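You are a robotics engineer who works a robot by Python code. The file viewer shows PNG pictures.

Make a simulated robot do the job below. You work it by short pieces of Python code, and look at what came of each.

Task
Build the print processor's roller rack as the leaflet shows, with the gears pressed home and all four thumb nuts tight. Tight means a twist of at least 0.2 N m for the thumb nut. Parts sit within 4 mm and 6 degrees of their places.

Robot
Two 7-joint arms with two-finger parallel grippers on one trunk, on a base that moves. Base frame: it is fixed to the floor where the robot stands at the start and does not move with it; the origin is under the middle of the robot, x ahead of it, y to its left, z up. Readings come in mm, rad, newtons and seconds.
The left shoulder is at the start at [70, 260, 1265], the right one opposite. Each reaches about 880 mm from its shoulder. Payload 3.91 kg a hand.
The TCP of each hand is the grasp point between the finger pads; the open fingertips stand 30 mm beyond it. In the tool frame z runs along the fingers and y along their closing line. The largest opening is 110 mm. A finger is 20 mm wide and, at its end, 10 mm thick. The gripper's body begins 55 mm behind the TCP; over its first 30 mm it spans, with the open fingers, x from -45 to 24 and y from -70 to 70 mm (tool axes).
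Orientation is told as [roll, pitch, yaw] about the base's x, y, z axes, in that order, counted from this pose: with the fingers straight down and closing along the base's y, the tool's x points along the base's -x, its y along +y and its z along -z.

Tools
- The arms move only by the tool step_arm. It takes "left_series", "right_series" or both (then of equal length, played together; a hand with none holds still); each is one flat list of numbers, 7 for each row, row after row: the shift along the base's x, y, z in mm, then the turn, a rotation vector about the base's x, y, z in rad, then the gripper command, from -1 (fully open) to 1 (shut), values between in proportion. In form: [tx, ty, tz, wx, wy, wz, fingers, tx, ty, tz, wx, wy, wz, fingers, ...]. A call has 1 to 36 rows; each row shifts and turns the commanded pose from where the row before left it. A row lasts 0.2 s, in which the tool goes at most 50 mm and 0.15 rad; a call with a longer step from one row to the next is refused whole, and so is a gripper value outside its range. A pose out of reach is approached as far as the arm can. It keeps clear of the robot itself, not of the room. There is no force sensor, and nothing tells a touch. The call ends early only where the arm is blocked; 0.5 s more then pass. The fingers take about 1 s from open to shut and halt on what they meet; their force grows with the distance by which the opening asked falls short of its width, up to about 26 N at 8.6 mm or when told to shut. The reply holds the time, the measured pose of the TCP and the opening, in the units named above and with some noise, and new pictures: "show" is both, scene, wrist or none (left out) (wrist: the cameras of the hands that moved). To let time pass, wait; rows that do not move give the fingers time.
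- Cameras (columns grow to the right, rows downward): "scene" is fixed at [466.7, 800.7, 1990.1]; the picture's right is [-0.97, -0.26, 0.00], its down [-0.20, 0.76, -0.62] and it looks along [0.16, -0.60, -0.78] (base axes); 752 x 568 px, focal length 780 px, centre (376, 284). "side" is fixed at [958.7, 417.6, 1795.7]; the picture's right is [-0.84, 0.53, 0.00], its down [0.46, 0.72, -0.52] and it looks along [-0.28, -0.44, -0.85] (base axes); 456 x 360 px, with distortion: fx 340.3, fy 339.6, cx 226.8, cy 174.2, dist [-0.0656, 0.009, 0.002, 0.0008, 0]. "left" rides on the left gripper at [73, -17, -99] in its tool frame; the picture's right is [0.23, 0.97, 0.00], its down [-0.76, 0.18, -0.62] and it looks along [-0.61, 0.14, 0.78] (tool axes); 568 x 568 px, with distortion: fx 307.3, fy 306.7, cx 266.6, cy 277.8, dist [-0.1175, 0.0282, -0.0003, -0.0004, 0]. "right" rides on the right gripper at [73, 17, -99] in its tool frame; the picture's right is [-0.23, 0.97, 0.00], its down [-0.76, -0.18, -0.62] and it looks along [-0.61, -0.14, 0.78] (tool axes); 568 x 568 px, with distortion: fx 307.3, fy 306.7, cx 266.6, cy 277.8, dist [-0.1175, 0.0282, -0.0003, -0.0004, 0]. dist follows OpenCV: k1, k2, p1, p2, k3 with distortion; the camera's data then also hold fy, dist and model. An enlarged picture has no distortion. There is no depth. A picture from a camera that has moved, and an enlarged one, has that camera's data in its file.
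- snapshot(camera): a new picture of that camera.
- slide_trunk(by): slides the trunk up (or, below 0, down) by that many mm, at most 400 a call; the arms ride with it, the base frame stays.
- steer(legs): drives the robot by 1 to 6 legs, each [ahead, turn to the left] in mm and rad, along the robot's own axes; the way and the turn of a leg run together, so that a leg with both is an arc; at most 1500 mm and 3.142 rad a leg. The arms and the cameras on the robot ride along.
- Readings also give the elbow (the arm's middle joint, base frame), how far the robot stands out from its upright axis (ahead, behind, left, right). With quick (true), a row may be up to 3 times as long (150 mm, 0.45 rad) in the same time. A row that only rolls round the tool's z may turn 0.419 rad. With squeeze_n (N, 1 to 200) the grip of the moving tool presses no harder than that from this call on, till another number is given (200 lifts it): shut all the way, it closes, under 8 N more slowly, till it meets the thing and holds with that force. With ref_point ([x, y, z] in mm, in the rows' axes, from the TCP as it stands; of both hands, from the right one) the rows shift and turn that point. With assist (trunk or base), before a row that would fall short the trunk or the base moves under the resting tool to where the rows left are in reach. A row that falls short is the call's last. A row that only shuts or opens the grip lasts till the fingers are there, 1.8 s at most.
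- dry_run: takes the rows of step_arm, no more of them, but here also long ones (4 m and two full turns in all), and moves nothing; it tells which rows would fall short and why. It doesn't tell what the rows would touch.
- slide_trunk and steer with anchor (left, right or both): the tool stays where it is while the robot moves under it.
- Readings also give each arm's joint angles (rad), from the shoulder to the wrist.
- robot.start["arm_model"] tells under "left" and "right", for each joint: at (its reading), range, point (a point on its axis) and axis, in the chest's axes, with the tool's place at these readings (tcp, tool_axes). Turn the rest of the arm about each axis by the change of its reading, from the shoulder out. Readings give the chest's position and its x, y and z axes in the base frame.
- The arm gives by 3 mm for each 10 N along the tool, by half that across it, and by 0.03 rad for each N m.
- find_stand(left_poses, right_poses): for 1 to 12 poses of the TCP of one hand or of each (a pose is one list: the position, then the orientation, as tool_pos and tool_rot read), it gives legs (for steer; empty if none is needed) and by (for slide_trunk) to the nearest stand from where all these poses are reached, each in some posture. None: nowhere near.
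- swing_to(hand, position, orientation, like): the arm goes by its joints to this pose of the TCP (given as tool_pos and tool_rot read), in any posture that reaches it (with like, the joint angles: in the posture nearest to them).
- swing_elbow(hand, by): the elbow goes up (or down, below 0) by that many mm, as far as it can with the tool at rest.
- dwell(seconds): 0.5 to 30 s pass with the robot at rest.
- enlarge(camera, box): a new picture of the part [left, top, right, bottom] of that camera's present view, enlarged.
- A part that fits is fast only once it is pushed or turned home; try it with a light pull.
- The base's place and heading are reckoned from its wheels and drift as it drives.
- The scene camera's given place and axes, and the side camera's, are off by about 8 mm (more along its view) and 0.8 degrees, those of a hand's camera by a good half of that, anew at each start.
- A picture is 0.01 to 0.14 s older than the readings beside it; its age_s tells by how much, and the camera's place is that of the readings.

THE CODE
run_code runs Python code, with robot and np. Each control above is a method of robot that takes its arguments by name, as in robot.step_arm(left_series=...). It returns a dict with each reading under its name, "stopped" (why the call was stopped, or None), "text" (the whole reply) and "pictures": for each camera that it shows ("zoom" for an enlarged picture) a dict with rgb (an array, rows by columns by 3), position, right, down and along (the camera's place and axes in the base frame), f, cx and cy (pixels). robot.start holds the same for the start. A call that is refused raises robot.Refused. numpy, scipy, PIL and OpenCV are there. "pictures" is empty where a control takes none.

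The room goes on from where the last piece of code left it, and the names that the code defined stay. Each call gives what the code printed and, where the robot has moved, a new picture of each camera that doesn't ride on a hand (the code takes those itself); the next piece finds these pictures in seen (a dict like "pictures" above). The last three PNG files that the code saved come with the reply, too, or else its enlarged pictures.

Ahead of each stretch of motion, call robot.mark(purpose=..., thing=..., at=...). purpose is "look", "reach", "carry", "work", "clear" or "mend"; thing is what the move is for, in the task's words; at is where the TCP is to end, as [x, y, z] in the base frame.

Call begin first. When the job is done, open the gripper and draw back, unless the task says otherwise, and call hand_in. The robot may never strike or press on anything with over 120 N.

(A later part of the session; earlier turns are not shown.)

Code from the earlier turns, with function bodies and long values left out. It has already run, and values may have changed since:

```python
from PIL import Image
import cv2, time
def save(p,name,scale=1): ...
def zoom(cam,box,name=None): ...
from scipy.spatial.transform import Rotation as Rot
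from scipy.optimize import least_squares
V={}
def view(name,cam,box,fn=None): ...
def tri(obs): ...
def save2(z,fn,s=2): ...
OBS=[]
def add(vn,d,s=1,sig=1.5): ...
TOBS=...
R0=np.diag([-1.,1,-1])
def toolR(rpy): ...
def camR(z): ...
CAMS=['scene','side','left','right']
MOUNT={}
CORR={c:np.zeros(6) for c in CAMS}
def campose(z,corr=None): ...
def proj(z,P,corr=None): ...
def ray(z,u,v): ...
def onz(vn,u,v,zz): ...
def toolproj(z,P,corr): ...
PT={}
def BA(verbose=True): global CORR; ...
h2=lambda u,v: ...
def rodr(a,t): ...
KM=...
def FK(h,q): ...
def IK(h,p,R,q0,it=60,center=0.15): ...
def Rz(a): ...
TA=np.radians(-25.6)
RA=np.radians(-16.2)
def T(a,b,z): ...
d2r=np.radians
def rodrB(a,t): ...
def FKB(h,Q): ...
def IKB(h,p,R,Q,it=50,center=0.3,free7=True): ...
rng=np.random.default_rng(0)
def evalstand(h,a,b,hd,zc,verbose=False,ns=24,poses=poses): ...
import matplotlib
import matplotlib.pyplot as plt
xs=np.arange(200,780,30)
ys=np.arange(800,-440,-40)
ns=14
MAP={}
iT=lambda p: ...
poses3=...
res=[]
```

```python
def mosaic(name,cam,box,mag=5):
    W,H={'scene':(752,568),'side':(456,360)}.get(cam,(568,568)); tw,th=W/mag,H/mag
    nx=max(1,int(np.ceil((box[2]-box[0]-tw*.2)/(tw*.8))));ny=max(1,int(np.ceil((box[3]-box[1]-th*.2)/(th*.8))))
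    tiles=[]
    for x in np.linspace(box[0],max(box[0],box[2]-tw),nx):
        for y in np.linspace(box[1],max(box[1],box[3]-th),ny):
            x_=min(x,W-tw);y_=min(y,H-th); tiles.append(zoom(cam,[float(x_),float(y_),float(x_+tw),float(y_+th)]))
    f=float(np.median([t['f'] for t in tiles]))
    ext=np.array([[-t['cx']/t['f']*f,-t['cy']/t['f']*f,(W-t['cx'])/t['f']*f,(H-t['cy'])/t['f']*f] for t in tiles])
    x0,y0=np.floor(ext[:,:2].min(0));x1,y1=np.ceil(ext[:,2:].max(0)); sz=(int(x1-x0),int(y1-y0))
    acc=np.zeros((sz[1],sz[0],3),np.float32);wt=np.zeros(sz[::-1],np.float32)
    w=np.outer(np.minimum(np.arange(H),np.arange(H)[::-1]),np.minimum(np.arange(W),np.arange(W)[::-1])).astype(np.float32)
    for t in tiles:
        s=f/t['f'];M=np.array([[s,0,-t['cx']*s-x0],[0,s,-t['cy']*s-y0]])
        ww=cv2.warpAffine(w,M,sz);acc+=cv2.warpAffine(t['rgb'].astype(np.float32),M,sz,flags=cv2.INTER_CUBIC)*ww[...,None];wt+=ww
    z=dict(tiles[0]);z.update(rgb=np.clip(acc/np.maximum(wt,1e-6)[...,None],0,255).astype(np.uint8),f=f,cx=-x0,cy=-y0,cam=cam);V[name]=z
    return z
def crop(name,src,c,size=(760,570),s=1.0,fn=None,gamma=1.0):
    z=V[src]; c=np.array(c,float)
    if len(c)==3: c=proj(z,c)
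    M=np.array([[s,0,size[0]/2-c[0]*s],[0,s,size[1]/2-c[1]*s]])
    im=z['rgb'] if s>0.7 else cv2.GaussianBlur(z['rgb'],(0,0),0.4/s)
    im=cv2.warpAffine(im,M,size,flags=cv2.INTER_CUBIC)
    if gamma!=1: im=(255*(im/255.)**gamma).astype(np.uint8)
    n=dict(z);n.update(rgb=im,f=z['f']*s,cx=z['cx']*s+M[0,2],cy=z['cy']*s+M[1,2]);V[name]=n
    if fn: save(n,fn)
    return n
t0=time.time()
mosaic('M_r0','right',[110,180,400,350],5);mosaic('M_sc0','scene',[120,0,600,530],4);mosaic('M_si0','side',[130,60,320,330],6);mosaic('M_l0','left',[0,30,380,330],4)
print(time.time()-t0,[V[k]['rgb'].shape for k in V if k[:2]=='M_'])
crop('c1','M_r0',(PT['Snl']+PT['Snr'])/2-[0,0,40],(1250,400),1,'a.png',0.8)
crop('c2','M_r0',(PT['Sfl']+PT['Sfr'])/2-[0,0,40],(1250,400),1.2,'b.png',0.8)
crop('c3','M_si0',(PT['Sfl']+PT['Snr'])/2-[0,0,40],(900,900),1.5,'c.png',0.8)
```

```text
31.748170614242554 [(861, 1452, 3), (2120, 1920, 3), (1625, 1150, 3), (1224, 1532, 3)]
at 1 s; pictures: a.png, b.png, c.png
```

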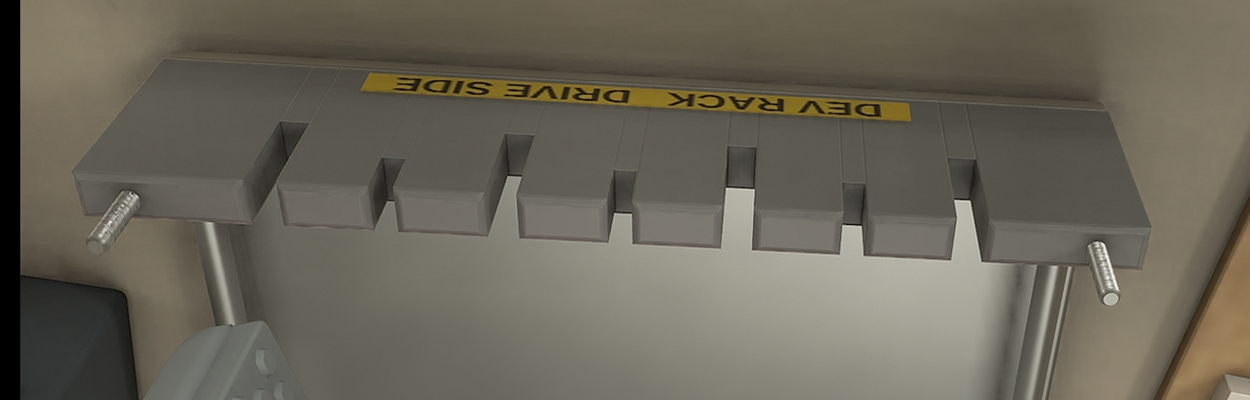

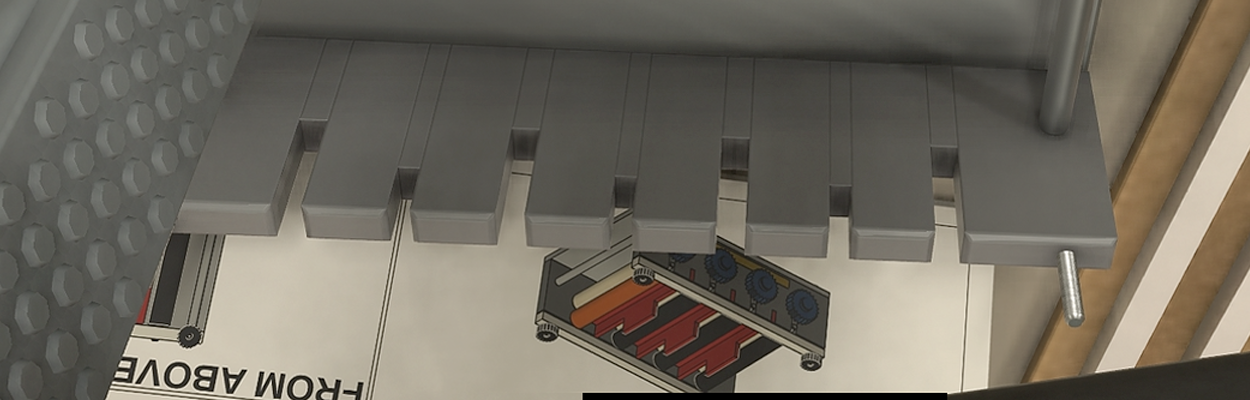

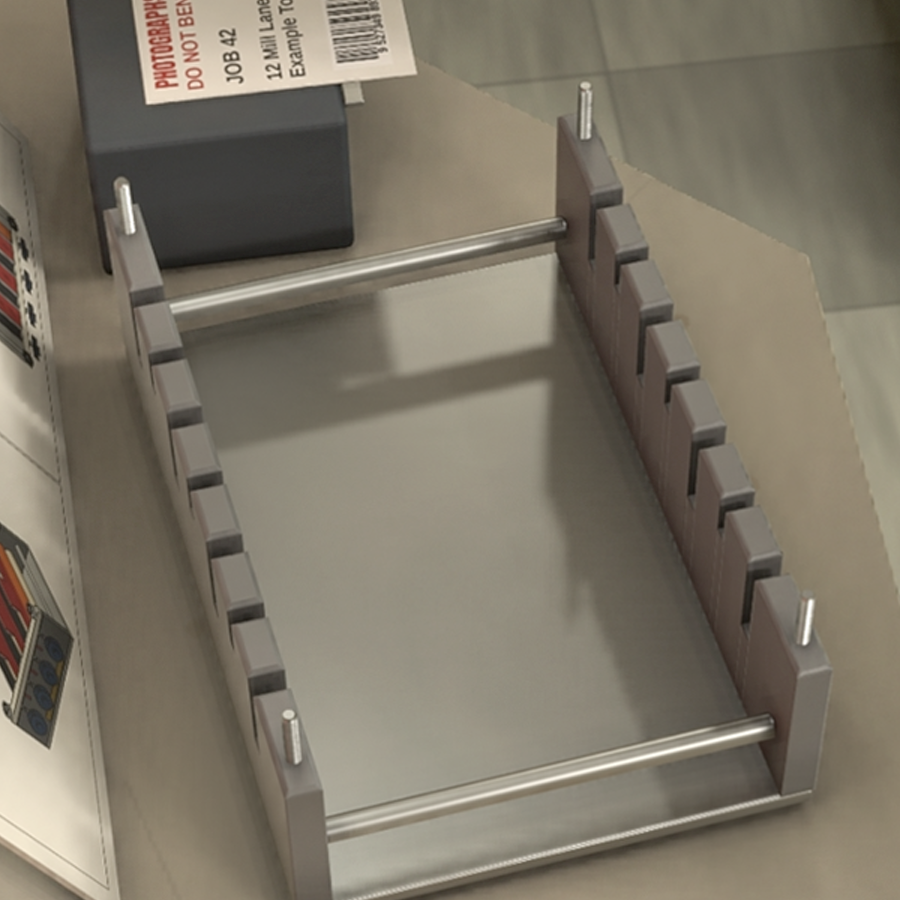

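```python
OBS[:]=[o for o in OBS if o[0][0]!='S']
RK=dict(x=564.5,y=-250.3,a=RA,U0=88.,U1=102.,p=58.,wd=9.,ws=7.,zd=890.,zs=915.,zt=935.,zst=958.,zb=853.,L=145.,S=135.)
def rackpt(n,k):
    # names: S<n|f><l|r>[b]  ;  K<n|f><i|o><slot -3..3><+|->  ; C<n|f><i|o><l|r>
    s=-1 if n[1]=='n' else 1
    if n[0]=='S': q=(s*(k['U0']+k['U1'])/2,k['S']*(1 if n[2]=='l' else -1),k['zt'] if n[-1]=='b' else k['zst'])
    elif n[0]=='K':
        j=int(n[3:-1]); deep=j%2
        q=(s*k['U0' if n[2]=='i' else 'U1'],j*k['p']/2+{'+':.5,'-':-.5,'c':0}[n[-1]]*k['wd' if deep else 'ws'],k['zd' if deep else 'zs'])
    elif n[0]=='C': q=(s*k['U0' if n[2]=='i' else 'U1'],k['L']*(1 if n[3]=='l' else -1),k['zb'])
    c,sn=np.cos(k['a']),np.sin(k['a'])
    return np.array([k['x']+c*q[0]-sn*q[1],k['y']+sn*q[0]+c*q[1],q[2]])
israck=lambda n:n[0] in 'SKC'
add('c1',{'Kno-3-':(280,121),'Kno-3+':(307,122),'Kno-2-':(384,157),'Kno-2+':(405,158),'Kno-1-':(506,134),'Kno-1+':(533,135),'Kno0-':(615,169),'Kno0+':(636,170),'Kni0-':(613,212),'Kni0+':(633,213),
 'Kno1-':(729,146),'Kno1+':(756,147),'Kni1-':(726,187),'Kni1+':(754,188),'Kno2-':(843,182),'Kno2+':(864,183),'Kni2+':(863,225),'Kno3-':(948,158),'Kno3+':(975,159),'Kni3+':(972,200),
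 'Snrb':(130,199),'Snlb':(1097,246),'Snr':(95,247),'Snl':(1111,299),'Cnor':(164,58),'Cnol':(1108,111)})
add('c2',{'Kfi-3-':(300,119),'Kfi-3+':(327,120),'Kfi-2-':(399,167),'Kfi-2+':(420,168),'Kfi-1-':(512,128),'Kfi-1+':(539,129),'Kfi0-':(615,176),'Kfi0+':(636,177),'Kfi1-':(722,137),'Kfi1+':(749,138),'Kfi2-':(831,185),'Kfi2+':(852,186),'Kfi3-':(931,145),'Kfi3+':(958,146),'Sflb':(1066,254),'Sfl':(1076,321),'Cfil':(1089,70)})
add('c3',dict(Snr=(586,85),Sfr=(122,182),Snl=(809,597),Sfl=(289,715),Snrb=(585,135),Sfrb=(130,231),Snlb=(804,641),Sflb=(294,760)))
add('sc_rack',dict(Snr=(556,177),Sfr=(165,30),Snrb=(547,217),Sfrb=(161,74)))
for k in V: V[k].setdefault('stop',V[k]['cam']+'0' if V[k]['cam'] in('left','right') else None)
STOP={}   # per-stop pose nuisance (base frame shift, rotvec about the camera)
G0=np.zeros(3); G0sig=np.array([1e-3,1e-3,1e-6]); TOOLP=np.array([9.7,23,-62.6,25.2,45.8,0])
def campose(z,corr=None,stop=None,g=None):
    c=(corr or CORR)[z['cam']]
    if '_R' not in z: z['_R']=camR(z)
    R=z['_R']; Rr,o=R@Rot.from_rotvec(c[3:]).as_matrix(), np.array(z['position'],float)+R@c[:3]
    st=z.get('stop'); d=(STOP if stop is None else stop).get(st)
    if d is not None: Rr=Rot.from_rotvec(d[3:]).as_matrix()@Rr;o=o+d[:3]
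    if st is None or st in('left0','right0'):
        g=G0 if g is None else g; Rg=Rz(g[2]);Rr=Rg@Rr;o=Rg@o+[g[0],g[1],0]
    return Rr,o
EXTRA=lambda P,k:[]
def BA(verbose=True,show=()):
    global CORR,G0,TOOLP
    names=sorted({o[0] for o in OBS if not israck(o[0])}); stops=sorted({V[o[1]].get('stop') for o in OBS}-{None}); rk=list(RK)
    for n in names:
        if n not in PT: PT[n]=tri([(o[1],o[2],o[3]) for o in OBS if o[0]==n])[0]
    x0=np.r_[np.concatenate([CORR[c] for c in CAMS]),TOOLP,G0,[RK[k] for k in rk],np.concatenate([STOP.get(s,np.zeros(6)) for s in stops]),np.concatenate([PT[n] for n in names])]
    i1=33+len(rk);i2=i1+6*len(stops);idx={n:i2+3*i for i,n in enumerate(names)}
    OBS.sort(key=lambda o:o[1]); byv={}
    for o in OBS: byv.setdefault(o[1],[]).append(o)
    arr={vn:np.array([o[2:] for o in os_]) for vn,os_ in byv.items()}; rn={o[0] for o in OBS if israck(o[0])}
    def f(x):
        corr={c:x[6*i:6*i+6] for i,c in enumerate(CAMS)}; w,xs,zs,y0,y1,zt=x[24:30]; g=x[30:33]; k=dict(zip(rk,x[33:i1])); st={s:x[i1+6*i:i1+6*i+6] for i,s in enumerate(stops)}
        P={n:x[idx[n]:idx[n]+3] for n in names}; P.update({n:rackpt(n,k) for n in rn}); res=[]
        for vn,os_ in byv.items():
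            z=V[vn];R,o=campose(z,corr,st,g);q=(np.array([P[a[0]] for a in os_])-o)@R;A=arr[vn]
            res+=list(((q[:,:2]/q[:,2:]*z['f']+[z['cx'],z['cy']]-A[:,:2])/A[:,2:]).ravel())
        for vn,kk,a,b,u,v in TOBS:
            Q=np.array([a*w,b,30+zt]) if kk=='tip' else np.array([xs,b*(y0,y1)[a],zs])
            res+=list((toolproj(V[vn],Q,corr)-[u,v])/(3 if kk=='tip' else 1.0))
        for c in CAMS:
            s=(1 if c in('scene','side') else 0.55)
            res+=list(corr[c][:3]/(np.array([4.5,4.5,8])*s))+list(corr[c][3:]/(0.008*s))
        res+=[(w-9.5)/1,(xs-24)/10,zt/0.7]+list(g/G0sig)
        for s in stops: res+=list(st[s]/np.array([.6,.6,.6,.0015,.0015,.0015]))
        for grp in (['R%d%s'%(i,e) for i in range(1,9) for e in 'nf'],['N1','N2','N3','N4'],['B1n','B1f','B2n','B2f']):
            zz=np.array([P[n][2] for n in grp]); res+=list((zz-zz.mean())/0.3)
        res+=[(np.linalg.norm(P['B%dn'%i]-P['B%df'%i])-2*k['S'])/0.2 for i in(1,2)]+EXTRA(P,k)
        return np.array(res)
    s=least_squares(f,x0,x_scale='jac',loss='soft_l1',f_scale=2,max_nfev=25)
    x=s.x; CORR={c:x[6*i:6*i+6].copy() for i,c in enumerate(CAMS)};TOOLP=x[24:30].copy();G0=x[30:33].copy();RK.update(zip(rk,map(float,x[33:i1])))
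    STOP.update({s_:x[i1+6*i:i1+6*i+6].copy() for i,s_ in enumerate(stops)})
    for n in names: PT[n]=x[idx[n]:idx[n]+3].copy()
    for n in rn: PT[n]=rackpt(n,RK)
    sd=np.sqrt(np.diag(np.linalg.inv(s.jac.T@s.jac)))
    if verbose:
        print('rms',np.sqrt(np.mean(s.fun**2)),'tool',TOOLP,'G0',G0[:2],np.degrees(G0[2]))
        for i,c in enumerate(CAMS): print(c,CORR[c][:3],np.degrees(CORR[c][3:]),sd[6*i:6*i+3],np.degrees(sd[6*i+3:6*i+6]))
        print({k:(round(RK[k]*(57.296 if k=='a' else 1),2),round(float(sd[33+i])*(57.296 if k=='a' else 1),2)) for i,k in enumerate(rk)})
        for s_ in stops: print(s_,STOP[s_][:3],STOP[s_][3:]*1000)
        for n in show: print(n,PT[n],sd[idx[n]:idx[n]+3])
        r=f(x); print([(o[0],o[1],np.round(r[2*i:2*i+2],1).tolist()) for i,o in enumerate(OBS) if np.abs(r[2*i:2*i+2]).max()>2.2])
t0=time.time();BA(show=['R2n','R2f','R8n','B1n','B1f','N1']);print(time.time()-t0)
```

```text
rms 0.5676974299552138 tool [  9.68  23.27 -62.74  25.02  45.52  -0.08] G0 [ 0. -0.] -1.8561282711746298e-14
scene [0.8  2.87 3.15] [ 0.12 -0.74  0.5 ] [2.61 2.84 3.23] [0.11 0.11 0.1 ]
side [  0.16   5.65 -10.93] [ 0.32 -0.31  0.22] [2.73 2.27 2.47] [0.11 0.14 0.1 ]
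left [0.97 1.78 1.8 ] [-0.16 -0.46  0.36] [0.36 0.55 0.64] [0.14 0.14 0.1 ]
right [-0.82 -3.72 -4.22] [-0.11  0.19 -0.17] [0.31 0.53 0.64] [0.12 0.1  0.09]
{'x': (563.62, 0.99), 'y': (-249.78, 0.93), 'a': (-16.29, 0.1), 'U0': (88.63, 0.3), 'U1': (102.48, 0.33), 'p': (66.51, 0.22), 'wd': (8.38, 0.22), 'ws': (6.32, 0.26), 'zd': (896.49, 1.55), 'zs': (915.56, 1.5), 'zt': (934.27, 1.44), 'zst': (960.45, 1.38), 'zb': (857.29, 1.77), 'L': (150.75, 0.56), 'S': (135.96, 0.41)}
left0 [-0.21  0.    0.23] [ 0.05 -0.57 -1.07]
right0 [ 0.18 -0.11 -0.18] [ 0.18 -0.13  0.22]
R2n [555.54 124.27 867.51] [0.88 0.79 1.57]
R2f [757.9   26.69 867.58] [1.35 0.99 1.58]
R8n [676.17 373.56 867.63] [1.23 1.33 1.57]
B1n [639.94 -45.11 866.35] [1.09 0.92 1.66]
B1f [ 884.51 -163.8   866.25] [1.65 1.27 1.67]
N1 [925.18 -92.07 869.18] [1.74 1.39 1.89]
[('Kni0+', 'c1', [2.4, 0.2])]
1.1816880702972412
at 1 s; pictures: none, as the robot has not moved
```

```python
crop('c4','M_sc0',(1090,480),(1000,900),1.0,'a.png')
crop('c5','M_si0',(330,350),(900,900),1.4,'b.png')
```

```text
at 1 s; pictures: a.png, b.png
```

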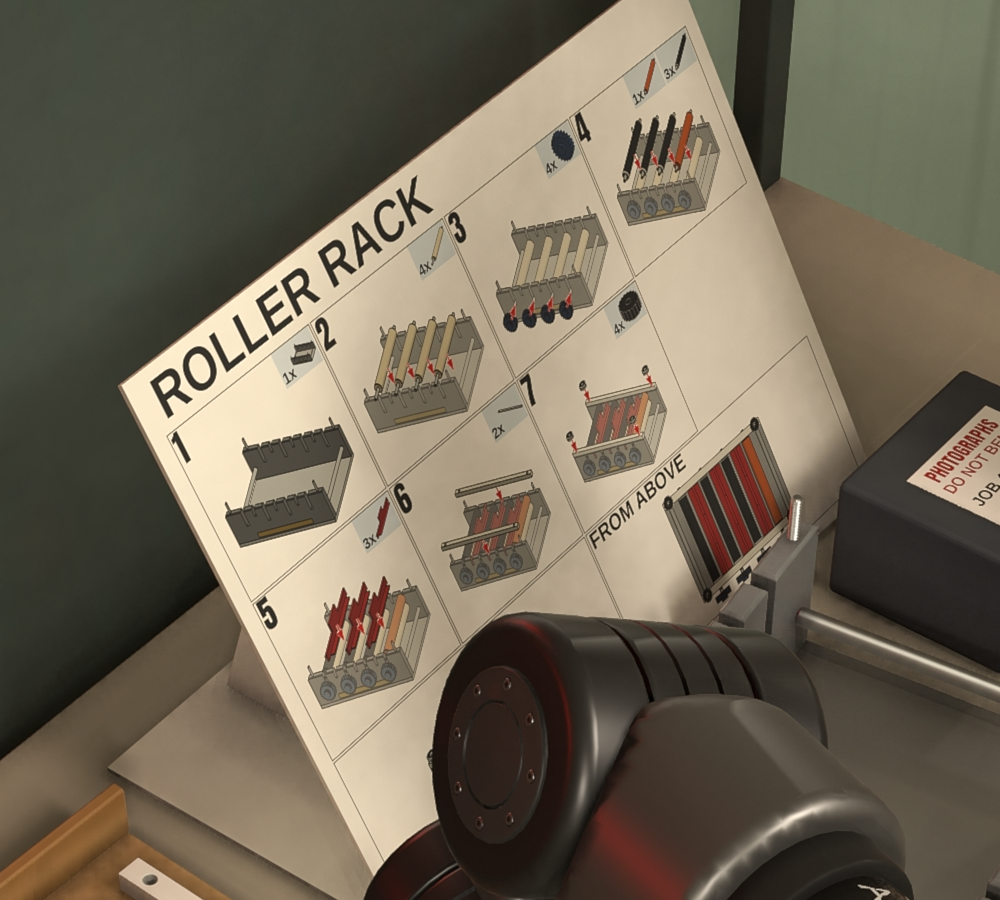

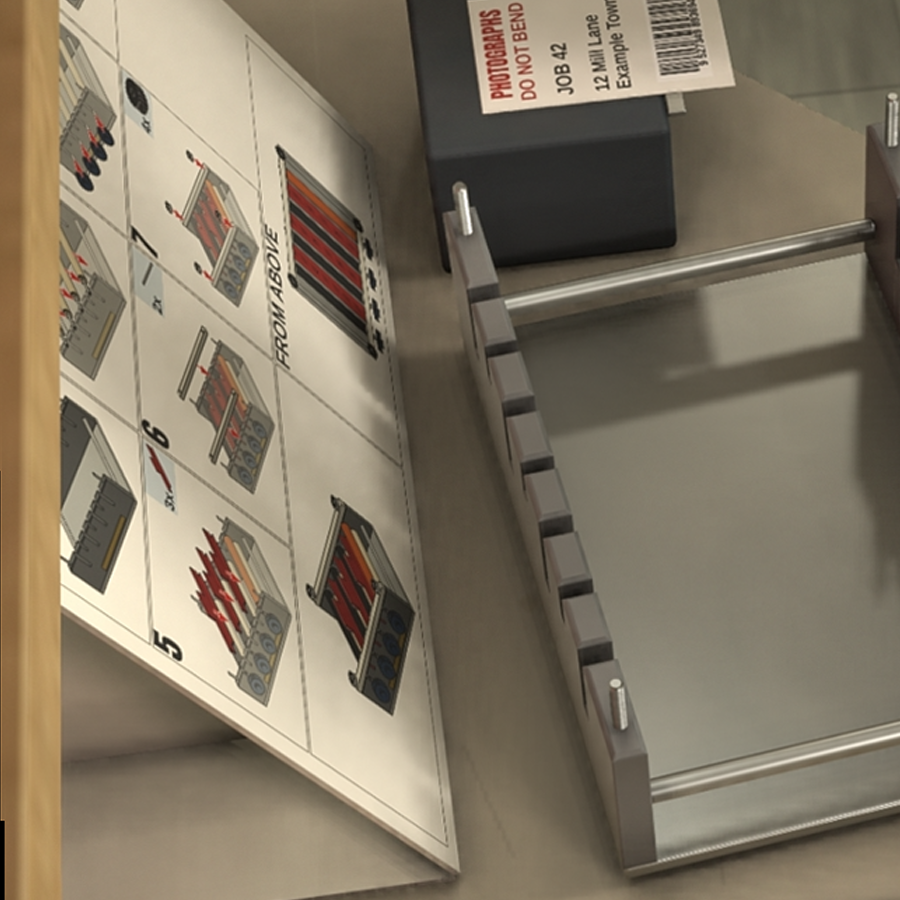

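```python
add('c4',dict(L1=(391,483),L3=(634,277),L4=(461,642),L5=(333,760),L6=(253,598),L7=(585,535),L8=(668,503),L9=(754,424),L10=(708,595),L11=(808,336)),sig=1.5)
add('c5',dict(L1=(139,429),L3=(120,70),L4=(291,547),L5=(311,751),L6=(150,641),L7=(276,368),L8=(293,282),L9=(281,152),L10=(373,351),L11=(246,35)),sig=2)
BA()
def RKp(u,v,z): return Rz(RK['a'])@np.array([u,v,z],float)+[RK['x'],RK['y'],0]
def iRK(p): return Rz(-RK['a'])@(np.array(p)-[RK['x'],RK['y'],0])
Lp=np.array([PT[n] for n in PT if n[0]=='L']); print(np.array([iT(p) for p in Lp]))
Lc=Lp.mean(0);Ln=np.linalg.svd(Lp-Lc)[2][2];Ln*=np.sign(Ln[2]);print(Ln,(Lp-Lc)@Ln)
for s in('Sfr','Sfl'):
    print(s,[(z,round(float((np.r_[PT[s][:2],z]-Lc)@Ln/np.hypot(*Ln[:2])))) for z in(940,1000,1030,1075,1130)])
o,d=ray(V['c4'],119,386);print('top left',iT(o+d*((Lc-o)@Ln)/(d@Ln)))
print('box corner',iRK(tri([('c4',842,487),('c5',432,162)])[0]),iRK(tri([('sc_rack',390,103),('c5',668,138)])[0]),'tag',iRK(tri([('sc_rack',496,110),('c5',735,86)])[0]))
print('shelf',iT(onz('si_all',*h2(277,0),1514)),iT(onz('sc_all',185,5,1500)))
```

```text
rms 0.56924525031768 tool [  9.68  23.27 -62.75  25.01  45.51  -0.09] G0 [-0.  0.] -1.98529708277916e-14
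scene [-0.06  3.43  3.88] [ 0.14 -0.7   0.49] [2.58 2.76 3.22] [0.11 0.11 0.1 ]
side [  1.62   4.91 -11.27] [ 0.29 -0.39  0.26] [2.65 2.11 2.47] [0.1  0.13 0.1 ]
left [0.98 1.8  1.81] [-0.15 -0.46  0.37] [0.36 0.55 0.64] [0.14 0.14 0.1 ]
right [-0.83 -3.7  -4.22] [-0.1   0.19 -0.17] [0.31 0.53 0.64] [0.12 0.1  0.09]
{'x': (563.54, 0.99), 'y': (-249.79, 0.94), 'a': (-16.29, 0.1), 'U0': (88.61, 0.3), 'U1': (102.46, 0.33), 'p': (66.49, 0.22), 'wd': (8.38, 0.22), 'ws': (6.31, 0.26), 'zd': (896.59, 1.55), 'zs': (915.66, 1.5), 'zt': (934.36, 1.44), 'zst': (960.55, 1.38), 'zb': (857.39, 1.77), 'L': (150.73, 0.56), 'S': (135.93, 0.41)}
left0 [-0.2   0.    0.21] [ 0.04 -0.55 -1.08]
right0 [ 0.18 -0.13 -0.16] [ 0.15 -0.14  0.21]
[('Kni0+', 'c1', [2.4, 0.2])]
[[ 855.3   64.1 1010.1]
 [ 782.1 -101.1  867.2]
 [ 825.9 -241.6  930.1]
 [ 864.9 -134.8 1009.4]
 [ 810.9   65.7  935.8]
 [ 805.5  165.9  935.5]
 [ 850.3  166.6 1011.7]
 [ 816.   -36.9  931.3]
 [ 810.   -99.3  915.7]
 [ 813.4 -178.2  916.8]]
[-0.8   0.33  0.5 ] [-0.5  -0.42 -0.18  0.44  0.8   0.49 -0.24 -0.86 -0.44  0.91]
Sfr [(940, 91), (1000, 125), (1030, 143), (1075, 169), (1130, 200)]
Sfl [(940, 120), (1000, 155), (1030, 172), (1075, 198), (1130, 229)]
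top left [ 907.9  181.8 1113.5]
box corner [  99.22 -201.25  917.4 ] [  -2.77 -172.91  930.68] tag [ -42.61 -206.96  919.58]
shelf [ 767.1  278.8 1514. ] [ 758.1  465.3 1500. ]
at 1 s; pictures: none, as the robot has not moved
```

```python
c=T(88,152,0);hd=TA+d2r(-30);a1=np.arctan2(c[1],c[0]);dist=np.hypot(c[0],c[1])
endp=c+Rz(hd)@np.array([600.8,235.4,1131.9]);print(c,hd,a1,dist,endp)
robot.mark(purpose='reach',thing='white roller',at=[float(x) for x in endp])
r=robot.steer(legs=[[0,float(a1)],[float(dist),0],[0,float(hd-a1)]]);print(r['text'])
save(robot.snapshot(camera='left')['pictures']['left'],'a.png');save(robot.snapshot(camera='right')['pictures']['right'],'b.png')
```

```text
[145.04  99.05   0.  ] -0.9704030641088472 0.599196266634241 175.6359872008012 [ 678.7  -263.68 1131.9 ]
clock: 7.8
left_tool_pos: [683.8, -251.0, 1133.0]
left_tool_rot: [0.0, 0.0, -0.95]
left_opening: 109.9
left_joint angles: [1.995, 0.386, -1.939, 1.358, -1.463, 0.424, 2.492]
left_elbow: [685.5, -9.5, 1402.1]
right_tool_pos: [236.1, -275.9, 1204.5]
right_tool_rot: [0.001, -0.001, -0.95]
right_opening: 110.0
right_joint angles: [2.334, 0.428, -1.714, 2.321, -1.196, 0.62, -2.747]
right_elbow: [21.2, -396.5, 1508.0]
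trunk travel left (down, up): [-775.0, 165.0]
robot x, y, heading: [141.4, 100.5, -0.947]
stands out: [654.0, 284.0, 456.0, 458.0]
chest position: [143.7, 100.3, 1264.6]
chest axes: [[0.5819, -0.8133, -0.0003], [0.8133, 0.5819, 0.0003], [-0.0001, -0.0004, 1.0]]
at 8 s; pictures: scene, side, a.png, b.png
```

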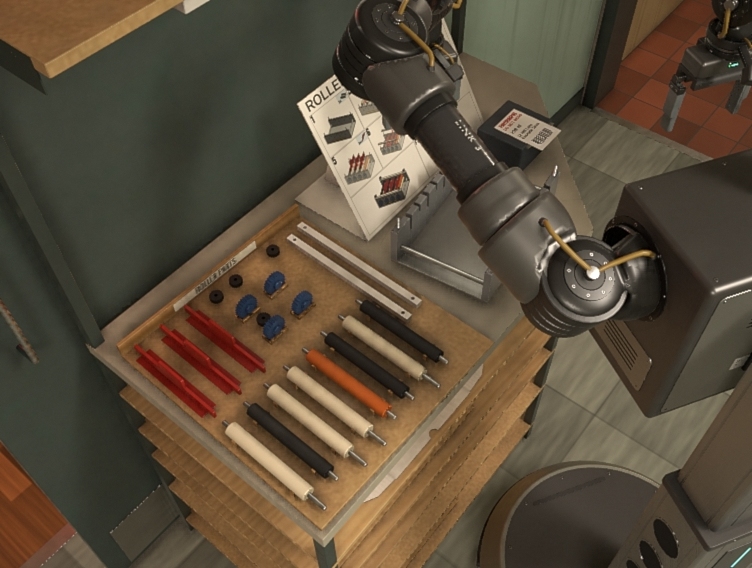

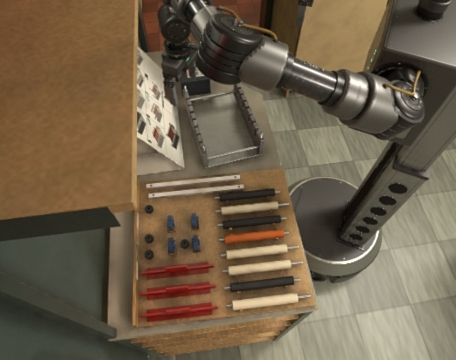

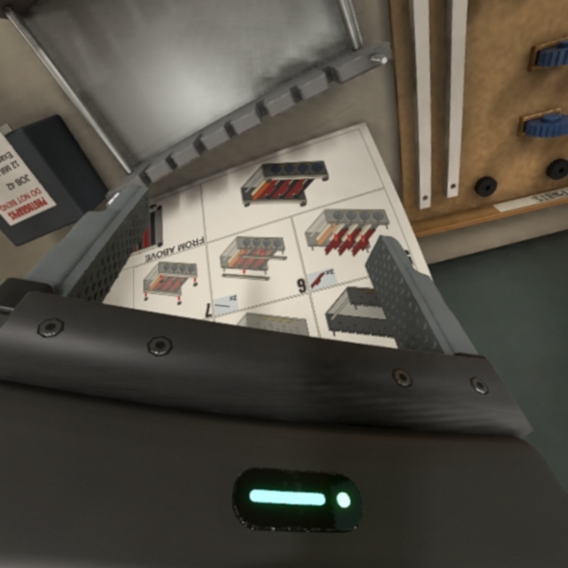

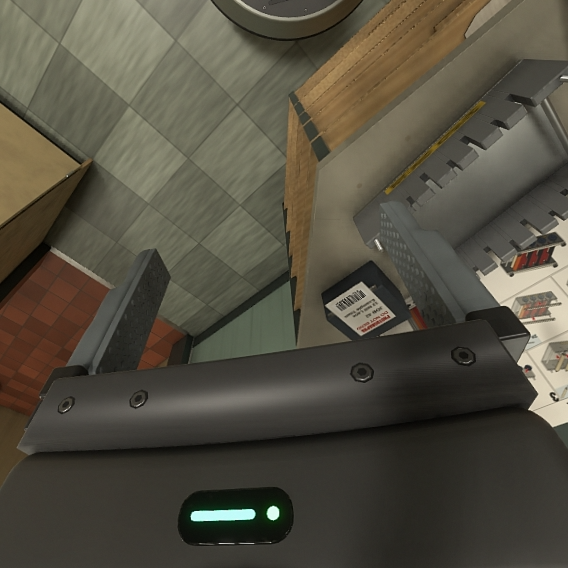

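```python
LAST=r
def shot(name,cam,box,mag=3,stop=None):
    z=mosaic(name,cam,box,mag); z['stop']=stop if cam in('left','right') else None; return z
shot('M_l1','left',[0,0,568,330],3,'left1');shot('M_r1','right',[330,40,568,330],4,'right1');shot('M_sc1','scene',[330,150,570,380],5)
def sheet(src,names,fn,half=40,s=2.0,cols=6,gamma=0.8,P=None):
    # crops centred on the predicted features; each cell is 2*half*s px, the cross ticks mark the prediction
    z=V[src];cell=int(2*half*s);ims=[];ok=[]
    for n in names:
        p=(P or {}).get(n); 
        if p is None: p=rackpt(n,RK) if israck(n) else PT[n]
        c=proj(z,p)
        if not(5<c[0]<z['rgb'].shape[1]-5 and 5<c[1]<z['rgb'].shape[0]-5): continue
        M=np.array([[s,0,cell/2-c[0]*s],[0,s,cell/2-c[1]*s]]);im=cv2.warpAffine(z['rgb'],M,(cell,cell),flags=cv2.INTER_CUBIC)
        im=np.ascontiguousarray((255*(im/255.)**gamma).astype(np.uint8));h=cell//2
        for a,b in(((h,0),(h,h-25)),((h,h+25),(h,cell)),((0,h),(h-25,h)),((h+25,h),(cell,h))): cv2.line(im,a,b,(0,255,0),1)
        cv2.putText(im,n,(3,14),0,0.5,(255,255,0),1);cv2.rectangle(im,(0,0),(cell-1,cell-1),(0,0,0),1);ims.append(im);ok.append((n,c))
    rows=-(-len(ims)//cols);out=np.zeros((rows*cell,cols*cell,3),np.uint8)
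    for i,im in enumerate(ims): out[i//cols*cell:(i//cols+1)*cell,i%cols*cell:(i%cols+1)*cell]=im
    Image.fromarray(out).save(fn); SH[src]=(dict((n,(i,c)) for i,(n,c) in enumerate(ok)),cell,s,cols); print(src,[n for n,_ in ok],'cell',cell)
SH={}
def addsheet(src,d,sig=1.5):
    m,cell,s,cols=SH[src]
    for n,(u,v) in d.items():
        i,c=m[n];du=u-(i%cols)*cell-cell/2;dv=v-(i//cols)*cell-cell/2
        assert abs(du)<cell/2 and abs(dv)<cell/2,n
        OBS[:]=[o for o in OBS if not(o[0]==n and o[1]==src)]; OBS.append((n,src,c[0]+du/s,c[1]+dv/s,sig/s))
sheet('M_l1',['Sfl','Sflb','Sfr','B1f','B2f','N1','N2','L1','L4','L5','L6','L7'],'a.png',half=50)
sheet('M_r1',['Snr','Snl','Snlb','Kno-1-','Kno-1+','Kno1-','Kno1+','Kno3-','Kno3+','Cnor','Cnol','Kfi1-','Kfi1+','Kfi3-','Kfi3+','L4','L5','L1'],'b.png',half=50)
sheet('M_sc1',['Sfl','Sflb','Snl','Snlb','B1n','B2n','Cfil','Kfi3+','Kfi3-','Kfi1+','Kfi1-','R1f'],'c.png',half=50)
```

```text
M_l1 ['Sfl', 'Sflb', 'Sfr', 'B1f', 'B2f', 'N1', 'N2', 'L1', 'L4', 'L5', 'L6', 'L7'] cell 200
M_r1 ['Snr', 'Snlb', 'Kno-1-', 'Kno-1+', 'Kno1-', 'Kno1+', 'Kno3-', 'Kno3+', 'Cnor', 'Cnol', 'Kfi1-', 'Kfi1+', 'Kfi3-', 'Kfi3+', 'L4'] cell 200
M_sc1 ['Sfl', 'Sflb', 'Snl', 'Snlb', 'B1n', 'B2n', 'Cfil', 'Kfi3+', 'Kfi3-', 'Kfi1+', 'Kfi1-', 'R1f'] cell 200
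at 8 s; pictures: a.png, b.png, c.png
```

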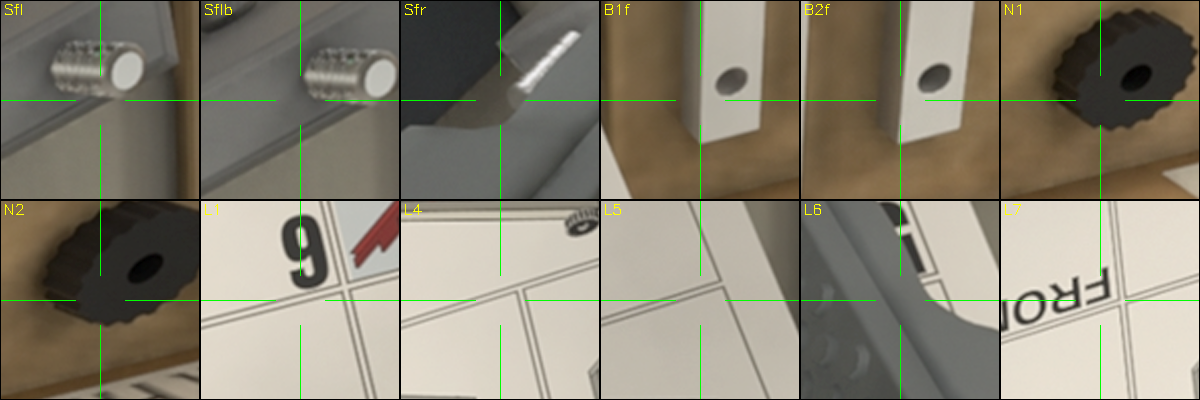

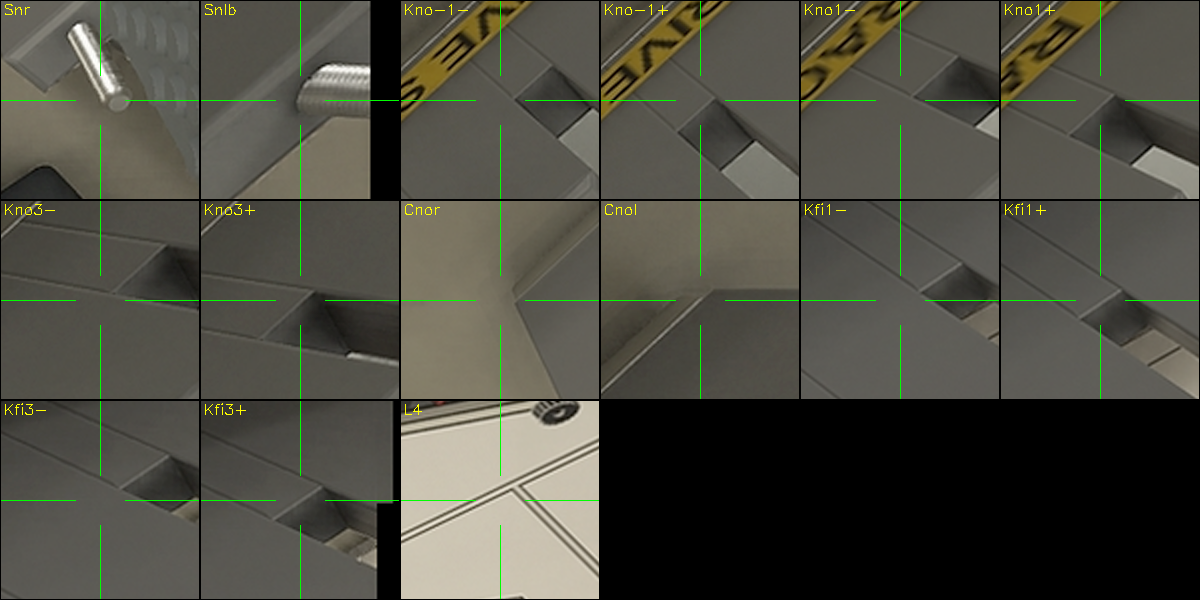

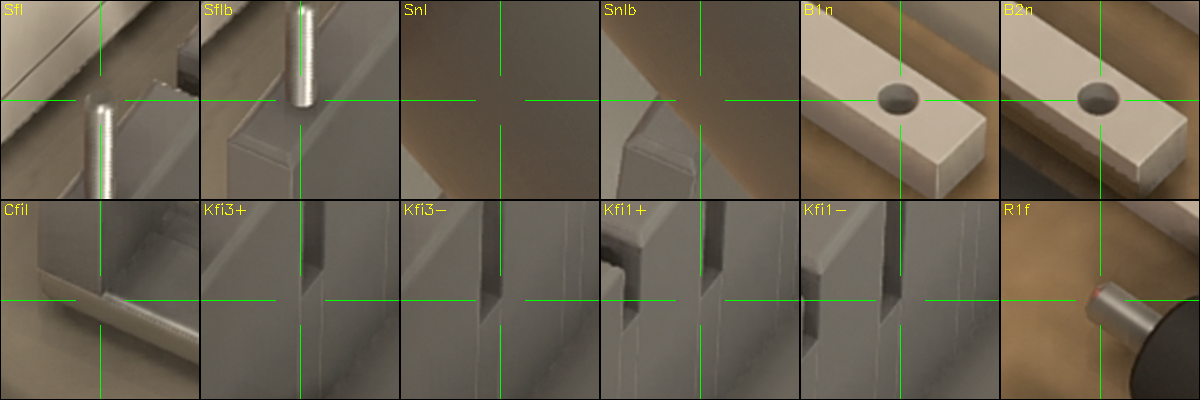

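```python
addsheet('M_l1',{'Sfl':(127,72),'Sflb':(321,75),'B1f':(731,80),'B2f':(934,78),'N1':(1136,77),'N2':(146,267),'L1':(346,287),'L4':(523,289),'L5':(722,284),'L7':(1123,301),'L6':(937,278)},2)
addsheet('M_r1',{'Snr':(119,102),'Kno-1-':(515,98),'Kno-1+':(714,95),'Kno1-':(914,96),'Kno1+':(1114,94),'Kno3-':(111,293),'Kno3+':(311,290),'Cnor':(513,300),'Kfi1-':(920,292),'Kfi1+':(1120,289),'Kfi3-':(119,488),'Kfi3+':(320,486),'L4':(516,485)},2)
addsheet('M_sc1',{'Sfl':(99,101),'Sflb':(300,98),'B1n':(898,99),'B2n':(1098,99),'Cfil':(101,297),'Kfi3+':(302,297),'Kfi3-':(502,293),'Kfi1+':(701,299),'Kfi1-':(901,295)},2)
G0sig=np.array([10,10,0.02])
BA(show=['R2n','R2f','R8n','R8f','B1n','B1f','N1'])
for h,vn in(('left','M_l1'),('right','M_r1')):
    z=V[vn];Rt=toolR(LAST[h+'_tool_rot']); pt=np.array(LAST[h+'_tool_pos']);print(h,Rt.T@(z['position']-pt),MOUNT[h][1],Rot.from_matrix(Rt.T@camR(z)@MOUNT[h][0].T).as_rotvec()*1000)
```

```text
rms 0.5910938670233357 tool [  9.69  23.62 -63.01  24.82  45.18  -0.08] G0 [-0.86 -4.31] 0.6929399801028436
scene [1.07 2.15 6.02] [ 0.09 -0.72  0.52] [2.27 2.37 2.51] [0.1  0.1  0.09]
side [ 1.8   4.48 -9.15] [ 0.3  -0.36  0.26] [2.42 1.89 1.9 ] [0.09 0.12 0.1 ]
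left [1.24 1.91 1.8 ] [-0.09 -0.56  0.42] [0.3  0.52 0.64] [0.12 0.11 0.08]
right [-1.06 -3.67 -4.19] [-0.11  0.27 -0.17] [0.26 0.5  0.64] [0.09 0.08 0.08]
{'x': (565.01, 0.64), 'y': (-246.62, 0.68), 'a': (-15.62, 0.1), 'U0': (88.3, 0.21), 'U1': (102.24, 0.23), 'p': (66.17, 0.15), 'wd': (8.51, 0.14), 'ws': (6.29, 0.25), 'zd': (897.91, 1.18), 'zs': (916.81, 1.16), 'zt': (935.13, 1.14), 'zst': (961.31, 1.1), 'zb': (858.72, 1.29), 'L': (150.23, 0.37), 'S': (135.47, 0.29)}
left0 [-0.22 -0.08  0.25] [-0.15 -0.6  -0.24]
left1 [0.22 0.12 0.32] [ 0.43 -0.05 -1.13]
right0 [ 0.22 -0.03 -0.42] [-0.11 -0.33 -0.43]
right1 [-0.22 -0.1  -0.12] [ 0.2  -0.3   0.68]
R2n [552.7  126.55 868.52] [0.96 1.   1.29]
R2f [755.6   31.58 868.6 ] [1.11 1.07 1.29]
R8n [670.05 376.56 868.65] [1.4  1.45 1.29]
R8f [872.59 281.42 868.58] [1.51 1.43 1.29]
B1n [638.95 -41.39 867.52] [0.85 0.91 1.28]
B1f [ 884.02 -156.72  867.38] [1.15 1.06 1.27]
N1 [924.   -85.3  869.76] [1.24 1.16 1.26]
[('Kni0+', 'c1', [2.6, 0.3]), ('Snl', 'c3', [0.2, -2.5])]
left [ 72.57 -17.93 -98.8 ] [ 73.88 -16.87 -98.74] [0.44 2.27 0.15]
right [ 72.7   16.75 -97.86] [ 73.51  17.4  -97.23] [ 0.18 -0.1   0.94]
at 8 s; pictures: none, as the robot has not moved
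```

```python
for h,sg in(('left',1),('right',-1)):
    ph=0.2290;st=0.6243;ct=np.sqrt(1-st*st)
    rt=np.array([sg*np.sin(ph),np.cos(ph),0]);al=np.array([-st*np.cos(ph),sg*st*np.sin(ph),ct])
    MOUNT[h]=(np.array([rt,np.cross(al,rt),al]).T,np.array([73.05,-17.0*sg,-98.8]))
BA(False)
def ortho(src,c,ax,ay,w,h,res=0.2,gamma=0.8):
    # picture of the plane through c spanned by ax (to the right) and ay (down); res mm per px
    z=V[src];nx,ny=int(w/res),int(h/res);X,Y=np.meshgrid((np.arange(nx)-nx/2)*res,(np.arange(ny)-ny/2)*res)
    P=np.array(c)+X.reshape(-1,1)*np.array(ax)+Y.reshape(-1,1)*np.array(ay);uv=proj(z,P).astype(np.float32).reshape(ny,nx,2)
    im=cv2.remap(z['rgb'],uv[...,0],uv[...,1],cv2.INTER_CUBIC);return np.ascontiguousarray((255*(im/255.)**gamma).astype(np.uint8))
def grid(im,res,step=10,col=(0,255,0)):
    ny,nx=im.shape[:2];o=im.copy()
    for k in range(-60,61):
        x=int(round(nx/2+k*step/res));y=int(round(ny/2+k*step/res))
        cv2.line(o,(x,0),(x,ny),col if k else (255,0,255),1);cv2.line(o,(0,y),(nx,y),col if k else (255,0,255),1)
    return cv2.addWeighted(o,.4,im,.6,0)
def unit(v): v=np.array(v,float);return v/np.linalg.norm(v)
TAx=unit(sum(PT['R%df'%i]-PT['R%dn'%i] for i in range(1,9))*[1,1,0]);TA=np.arctan2(TAx[1],TAx[0]);print(np.degrees(TA))
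for n in sorted(PT):
    if n[0] in 'RBN': print(n,iT(PT[n]),end='; ')
ims=[]
for i,src in((2,'M_si0'),(4,'M_si0'),(5,'M_sc0'),(5,'M_l0')):
    c=PT['R%df'%i]-TAx*103;vd=unit(c-campose(V[src])[1]);ay=unit(np.cross(TAx,vd))
    ims.append(grid(ortho(src,c,TAx,ay,260,44,0.2),0.2))
Image.fromarray(np.vstack(ims)).save('a.png')
```

```text
-25.138413127810605
B1f [865.8 234.1 867.3]; B1n [595.4 234.2 867.5]; B2f [858.8 270.1 867.4]; B2n [588.4 270.6 867.5]; N1 [871.6 315.6 869.7]; N2 [871.7 411.8 869.8]; N3 [871.5 459.8 869.8]; N4 [768.7 439.7 869.8]; R1f [669.6 303.5 868.5]; R1n [464.  303.3 868.5]; R2f [669.8 349.7 868.6]; R2n [446.1 349.3 868.5]; R3f [669.6 395.5 868.5]; R3n [464.1 395.4 868.5]; R4f [670.  441.  868.5]; R4n [464.3 441.8 868.6]; R5f [669.7 487.4 868.5]; R5n [446.1 487.3 868.5]; R6f [669.9 533.2 868.5]; R6n [445.9 533.2 868.6]; R7f [669.2 579.1 868.5]; R7n [464.1 579.3 868.6]; R8f [669.5 625.2 868.5]; R8n [445.9 625.2 868.6];
at 8 s; pictures: a.png
```

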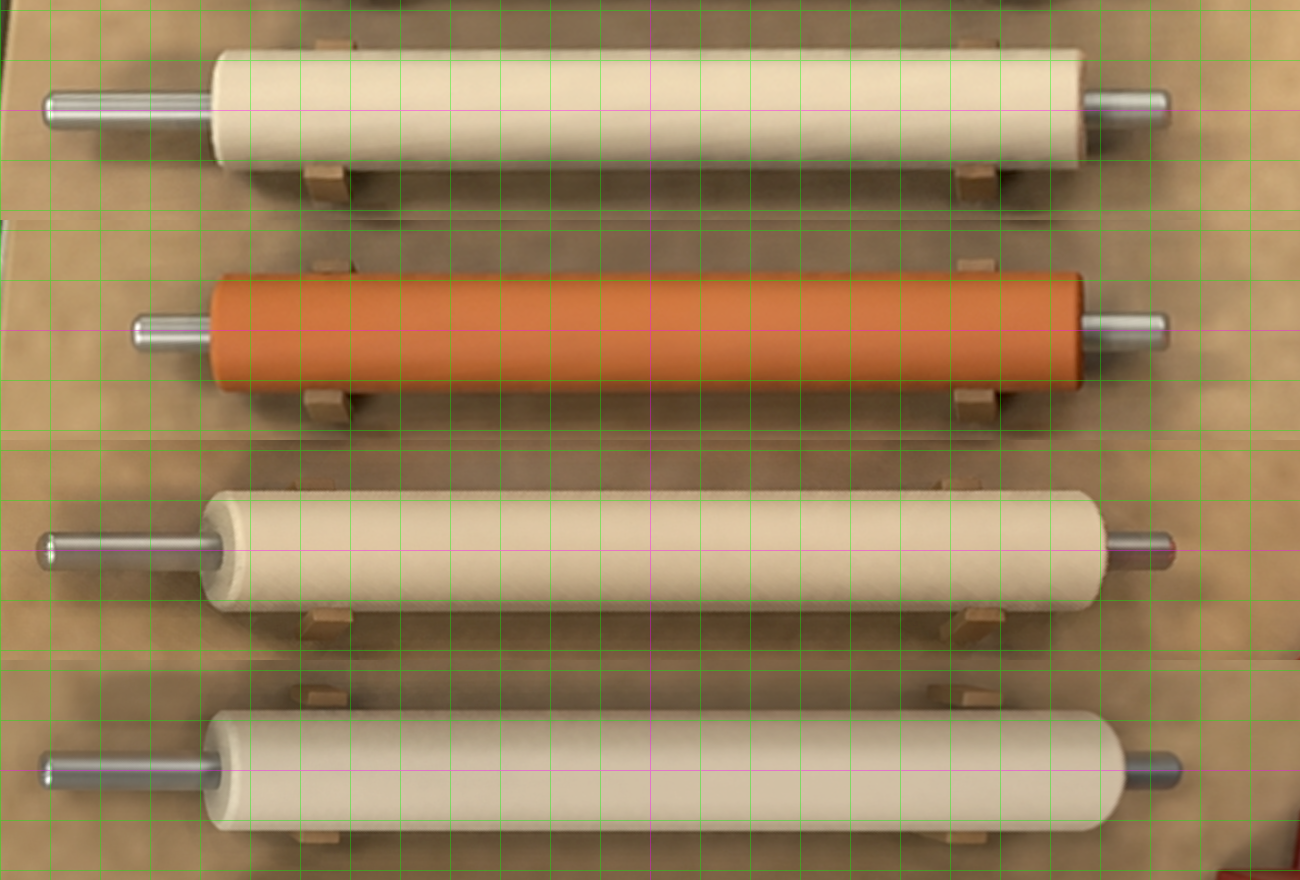

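```python
def YR(yaw): return Rz(yaw)@R0
def g_of(w): return float(np.clip(1-2*w/110.,-1,1))
CMD=dict(p=np.array(LAST['left_tool_pos']),R=toolR(LAST['left_tool_rot']),w=110.)
LOG=[]
def plan(wps,start=None,acc=18.,wmax=0.14):
    """wps: dicts p, R or yaw, w (opening), v (mm per row), r (corner radius at this point) -> list of poses per row"""
    s=start or CMD; P=[np.array(s['p'],float)];Rs=[s['R']];Ws=[s['w']];Vs=[];rad=[0]
    for k in wps:
        P.append(np.array(k.get('p',P[-1]),float));Rs.append(k['R'] if 'R' in k else YR(k['yaw']) if 'yaw' in k else Rs[-1]);Ws.append(k.get('w',Ws[-1]));Vs.append(k.get('v',46.));rad.append(k.get('r',0.))
    n=len(wps);rv=[Rot.from_matrix(Rs[i+1]@Rs[i].T).as_rotvec() for i in range(n)]
    Ls=[max(np.linalg.norm(P[i+1]-P[i]),np.linalg.norm(rv[i])*Vs[i]/wmax,1e-3) for i in range(n)];S=np.r_[0,np.cumsum(Ls)]
    def at(s_):
        i=min(n-1,max(0,np.searchsorted(S,s_,side='right')-1));t=(s_-S[i])/Ls[i];p=P[i]+t*(P[i+1]-P[i])
        for j in(i,i+1):
            if 0<j<n and rad[j]>0:
                r_=min(rad[j],Ls[j-1]*(1 if j==1 else .5),Ls[j]*(1 if j==n-1 else .5))
                if abs(s_-S[j])<r_:
                    a=P[j]-(P[j]-P[j-1])*r_/Ls[j-1];b=P[j]+(P[j+1]-P[j])*r_/Ls[j];u=(s_-S[j]+r_)/(2*r_);p=(1-u)**2*a+2*u*(1-u)*P[j]+u*u*b
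        return dict(p=p,R=Rot.from_rotvec(rv[i]*t).as_matrix()@Rs[i],w=Ws[i]+t*(Ws[i+1]-Ws[i]))
    ss=np.linspace(0,S[-1],max(50,int(S[-1]*2)));ds=ss[1];v=np.array([Vs[min(n-1,np.searchsorted(S,x,side='right')-1)] for x in ss],float);v[0]=v[-1]=min(2.,v[0],v[-1])
    for i in range(1,len(v)): v[i]=min(v[i],np.sqrt(v[i-1]**2+2*acc*ds))
    for i in range(len(v)-2,-1,-1): v[i]=min(v[i],np.sqrt(v[i+1]**2+2*acc*ds))
    tt=np.r_[0,np.cumsum(2*ds/(v[1:]+v[:-1]))];N=max(1,int(np.ceil(tt[-1])))
    return [at(x) for x in np.interp(np.arange(1,N+1)*tt[-1]/N,tt,ss)]
def torows(ps,start=None):
    c=start or CMD;rows=[]
    for k in ps:
        rows+=[*map(float,k['p']-c['p']),*map(float,Rot.from_matrix(k['R']@c['R'].T).as_rotvec()),g_of(k['w'])];c=k
    return rows
def campose_tool(h='left'):
    z=robot.snapshot(camera=h)['pictures'][h];Rt=camR(z)@MOUNT[h][0].T;return z['position']-Rt@MOUNT[h][1],Rt,z
def run(ps,quiet=False,**kw):
    global LAST
    for i in range(0,len(ps),36):
        ch=ps[i:i+36];r=robot.step_arm(left_series=torows(ch),**kw);CMD.update(ch[-1]);LAST=r
        if r['stopped']: print('STOPPED',r['stopped'],r['text']);break
    return report(quiet)
def report(quiet=False):
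    r=LAST;p=np.array(r['left_tool_pos']);R=toolR(r['left_tool_rot']);pc,Rc,z=campose_tool()
    e=lambda A:Rot.from_matrix(A@CMD['R'].T).as_rotvec()*1000
    LOG.append(dict(cmd=dict(CMD),p=p,R=R,pc=pc,Rc=Rc,q=r['left_joint angles'],chest=r['chest position']))
    if not quiet: print('t',r['clock'],'cmd',CMD['p'],'read-cmd',p-CMD['p'],e(R).round(1),'cam-cmd',pc-CMD['p'],e(Rc).round(1),'open',r['left_opening'],'\n  q',r['left_joint angles'],'elbow',r['left_elbow'],'chest',r['chest position'])
    return r
def go(wps,**kw): return run(plan(wps),**kw)
def dry(wps,start=None):
    ps=plan(wps,start); 
    if len(ps)>36: ps=[ps[int(i)] for i in np.linspace(0,len(ps)-1,36).round()]
    print(len(ps),robot.dry_run(left_series=torows(ps))['text'])
def mark(purpose,thing,at): robot.mark(purpose=purpose,thing=thing,at=[float(x) for x in at])
def rollerc(i): return PT['R%df'%i]-Rz(TA)@[103.2,0,0]
pick=np.r_[rollerc(2)[:2],890.5]
mark('reach','white roller',pick)
r=robot.slide_trunk(by=125,anchor='left');print(r['text']);LAST=r
CMD.update(p=np.array(r['left_tool_pos']),R=toolR(r['left_tool_rot']))
dry([dict(p=pick+[0,0,90],yaw=TA,w=37,r=30),dict(p=pick)])
```

```text
clock: 10.3
left_tool_pos: [684.7, -250.5, 1132.3]
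left_tool_rot: [0.0, 0.0, -0.95]
left_opening: 109.9
left_joint angles: [1.78, 0.41, -1.976, 1.4, -1.288, 0.244, 2.557]
left_elbow: [703.3, -19.2, 1451.8]
right_tool_pos: [235.7, -276.6, 1327.3]
right_tool_rot: [0.001, 0.001, -0.95]
right_opening: 110.0
right_joint angles: [2.33, 0.428, -1.714, 2.323, -1.196, 0.618, -2.747]
right_elbow: [22.0, -394.9, 1634.6]
trunk travel left (down, up): [-900.0, 40.0]
robot x, y, heading: [141.4, 100.5, -0.947]
stands out: [653.0, 284.0, 466.0, 458.0]
chest position: [144.2, 100.2, 1389.7]
chest axes: [[0.5822, -0.8131, -0.0001], [0.8131, 0.5822, 0.0], [0.0, -0.0001, 1.0]]
13 left hand would fall short: row 8 (row 8: joint 5, 7 at its end (1 is at the shoulder); short by 43.0 mm and 0.07 rad; another posture of the arm reaches the last pose; with assist the robot looks for a place from which the rows are in reach)
at 10 s; pictures: scene, side
```

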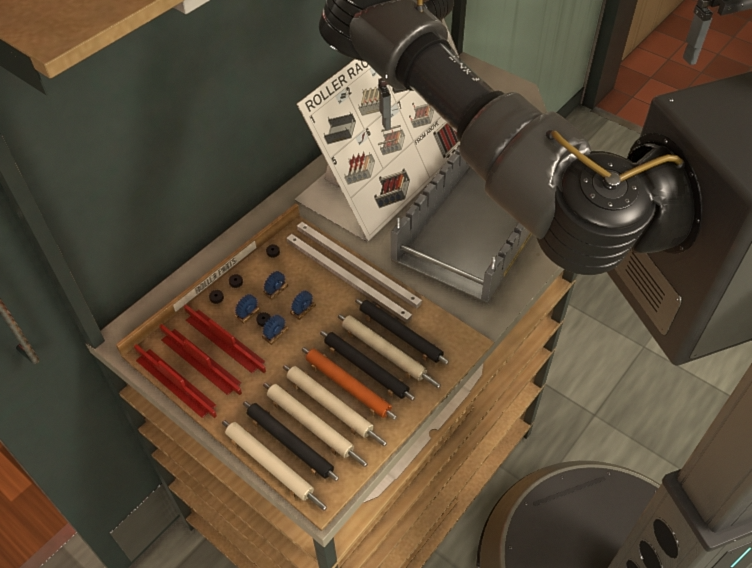

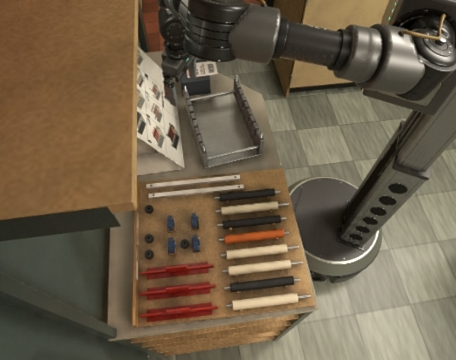

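```python
RA=RK['a']
def tochest(p,R):
    c=np.array(LAST['chest position']);A=np.array(LAST['chest axes']);hd=np.arctan2(A[1,0],A[0,0]);Rb=Rz(hd)
    return Rb.T@(np.array(p)-c),Rb.T@R,Rb,c
p_,R_,Rb,c_=tochest(LAST['left_tool_pos'],toolR(LAST['left_tool_rot']));print(p_,FK('left',LAST['left_joint angles'])[0])
WP={'R1':T(566.7,303.4,890),'R2':T(566.7,349.5,890),'R8':T(566.7,625,890),'G':T(790,380,895),'Gu3':T(790,626,915),'B':T(730,234,888),'N1':T(871,316,888),'N3':T(871,460,888),
 'slotL':RKp(0,99,924),'slotM':RKp(0,0,924),'slotR':RKp(0,-99,924),'gearL':RKp(-125,99,920),'gearR':RKp(-125,-99,920),'Snl':RKp(-95,135,980),'Snr':RKp(-95,-135,980),'Sfl':RKp(95,135,980),'Sfr':RKp(95,-135,980)}
for n,p in WP.items():
    y=TA if n[0] in 'RGBN' else RA
    pc,Rc,_,_=tochest(p,YR(y));ns=300;lo,hi=KM['left']['rg'].T;Q0=lo+(hi-lo)*rng.uniform(.05,.95,(ns,7))
    Q,e,mg,P=IKB('left',np.tile(pc,(ns,1)),np.tile(Rc,(ns,1,1)),Q0,center=0.0,it=40);ok=(e<1)&(Q[:,0]>0.6)&(Q[:,2]<0)
    Q=Q[ok];mg=mg[ok];Q[:,6]%=2*np.pi
    if len(Q)==0: print(n,'none');continue
    j=mg[:,:6].min(1).argmax();print(n,len(Q),'best',Q[j],round(mg[j,:6].min(),2),'q7 range',Q[:,6].min().round(2),Q[:,6].max().round(2),'elbow z',(P[ok][j,3,2]+1390).round())
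```

```text
[  29.52 -643.63 -257.4 ] [ 599.12  234.93 -258.4 ]
R1 none
R2 none
R8 none
G none
Gu3 none
B none
N1 none
N3 none
slotL none
slotM none
slotR none
gearL none
gearR none
Snl none
Snr none
Sfl none
Sfr none
at 10 s; pictures: none, as the robot has not moved
```

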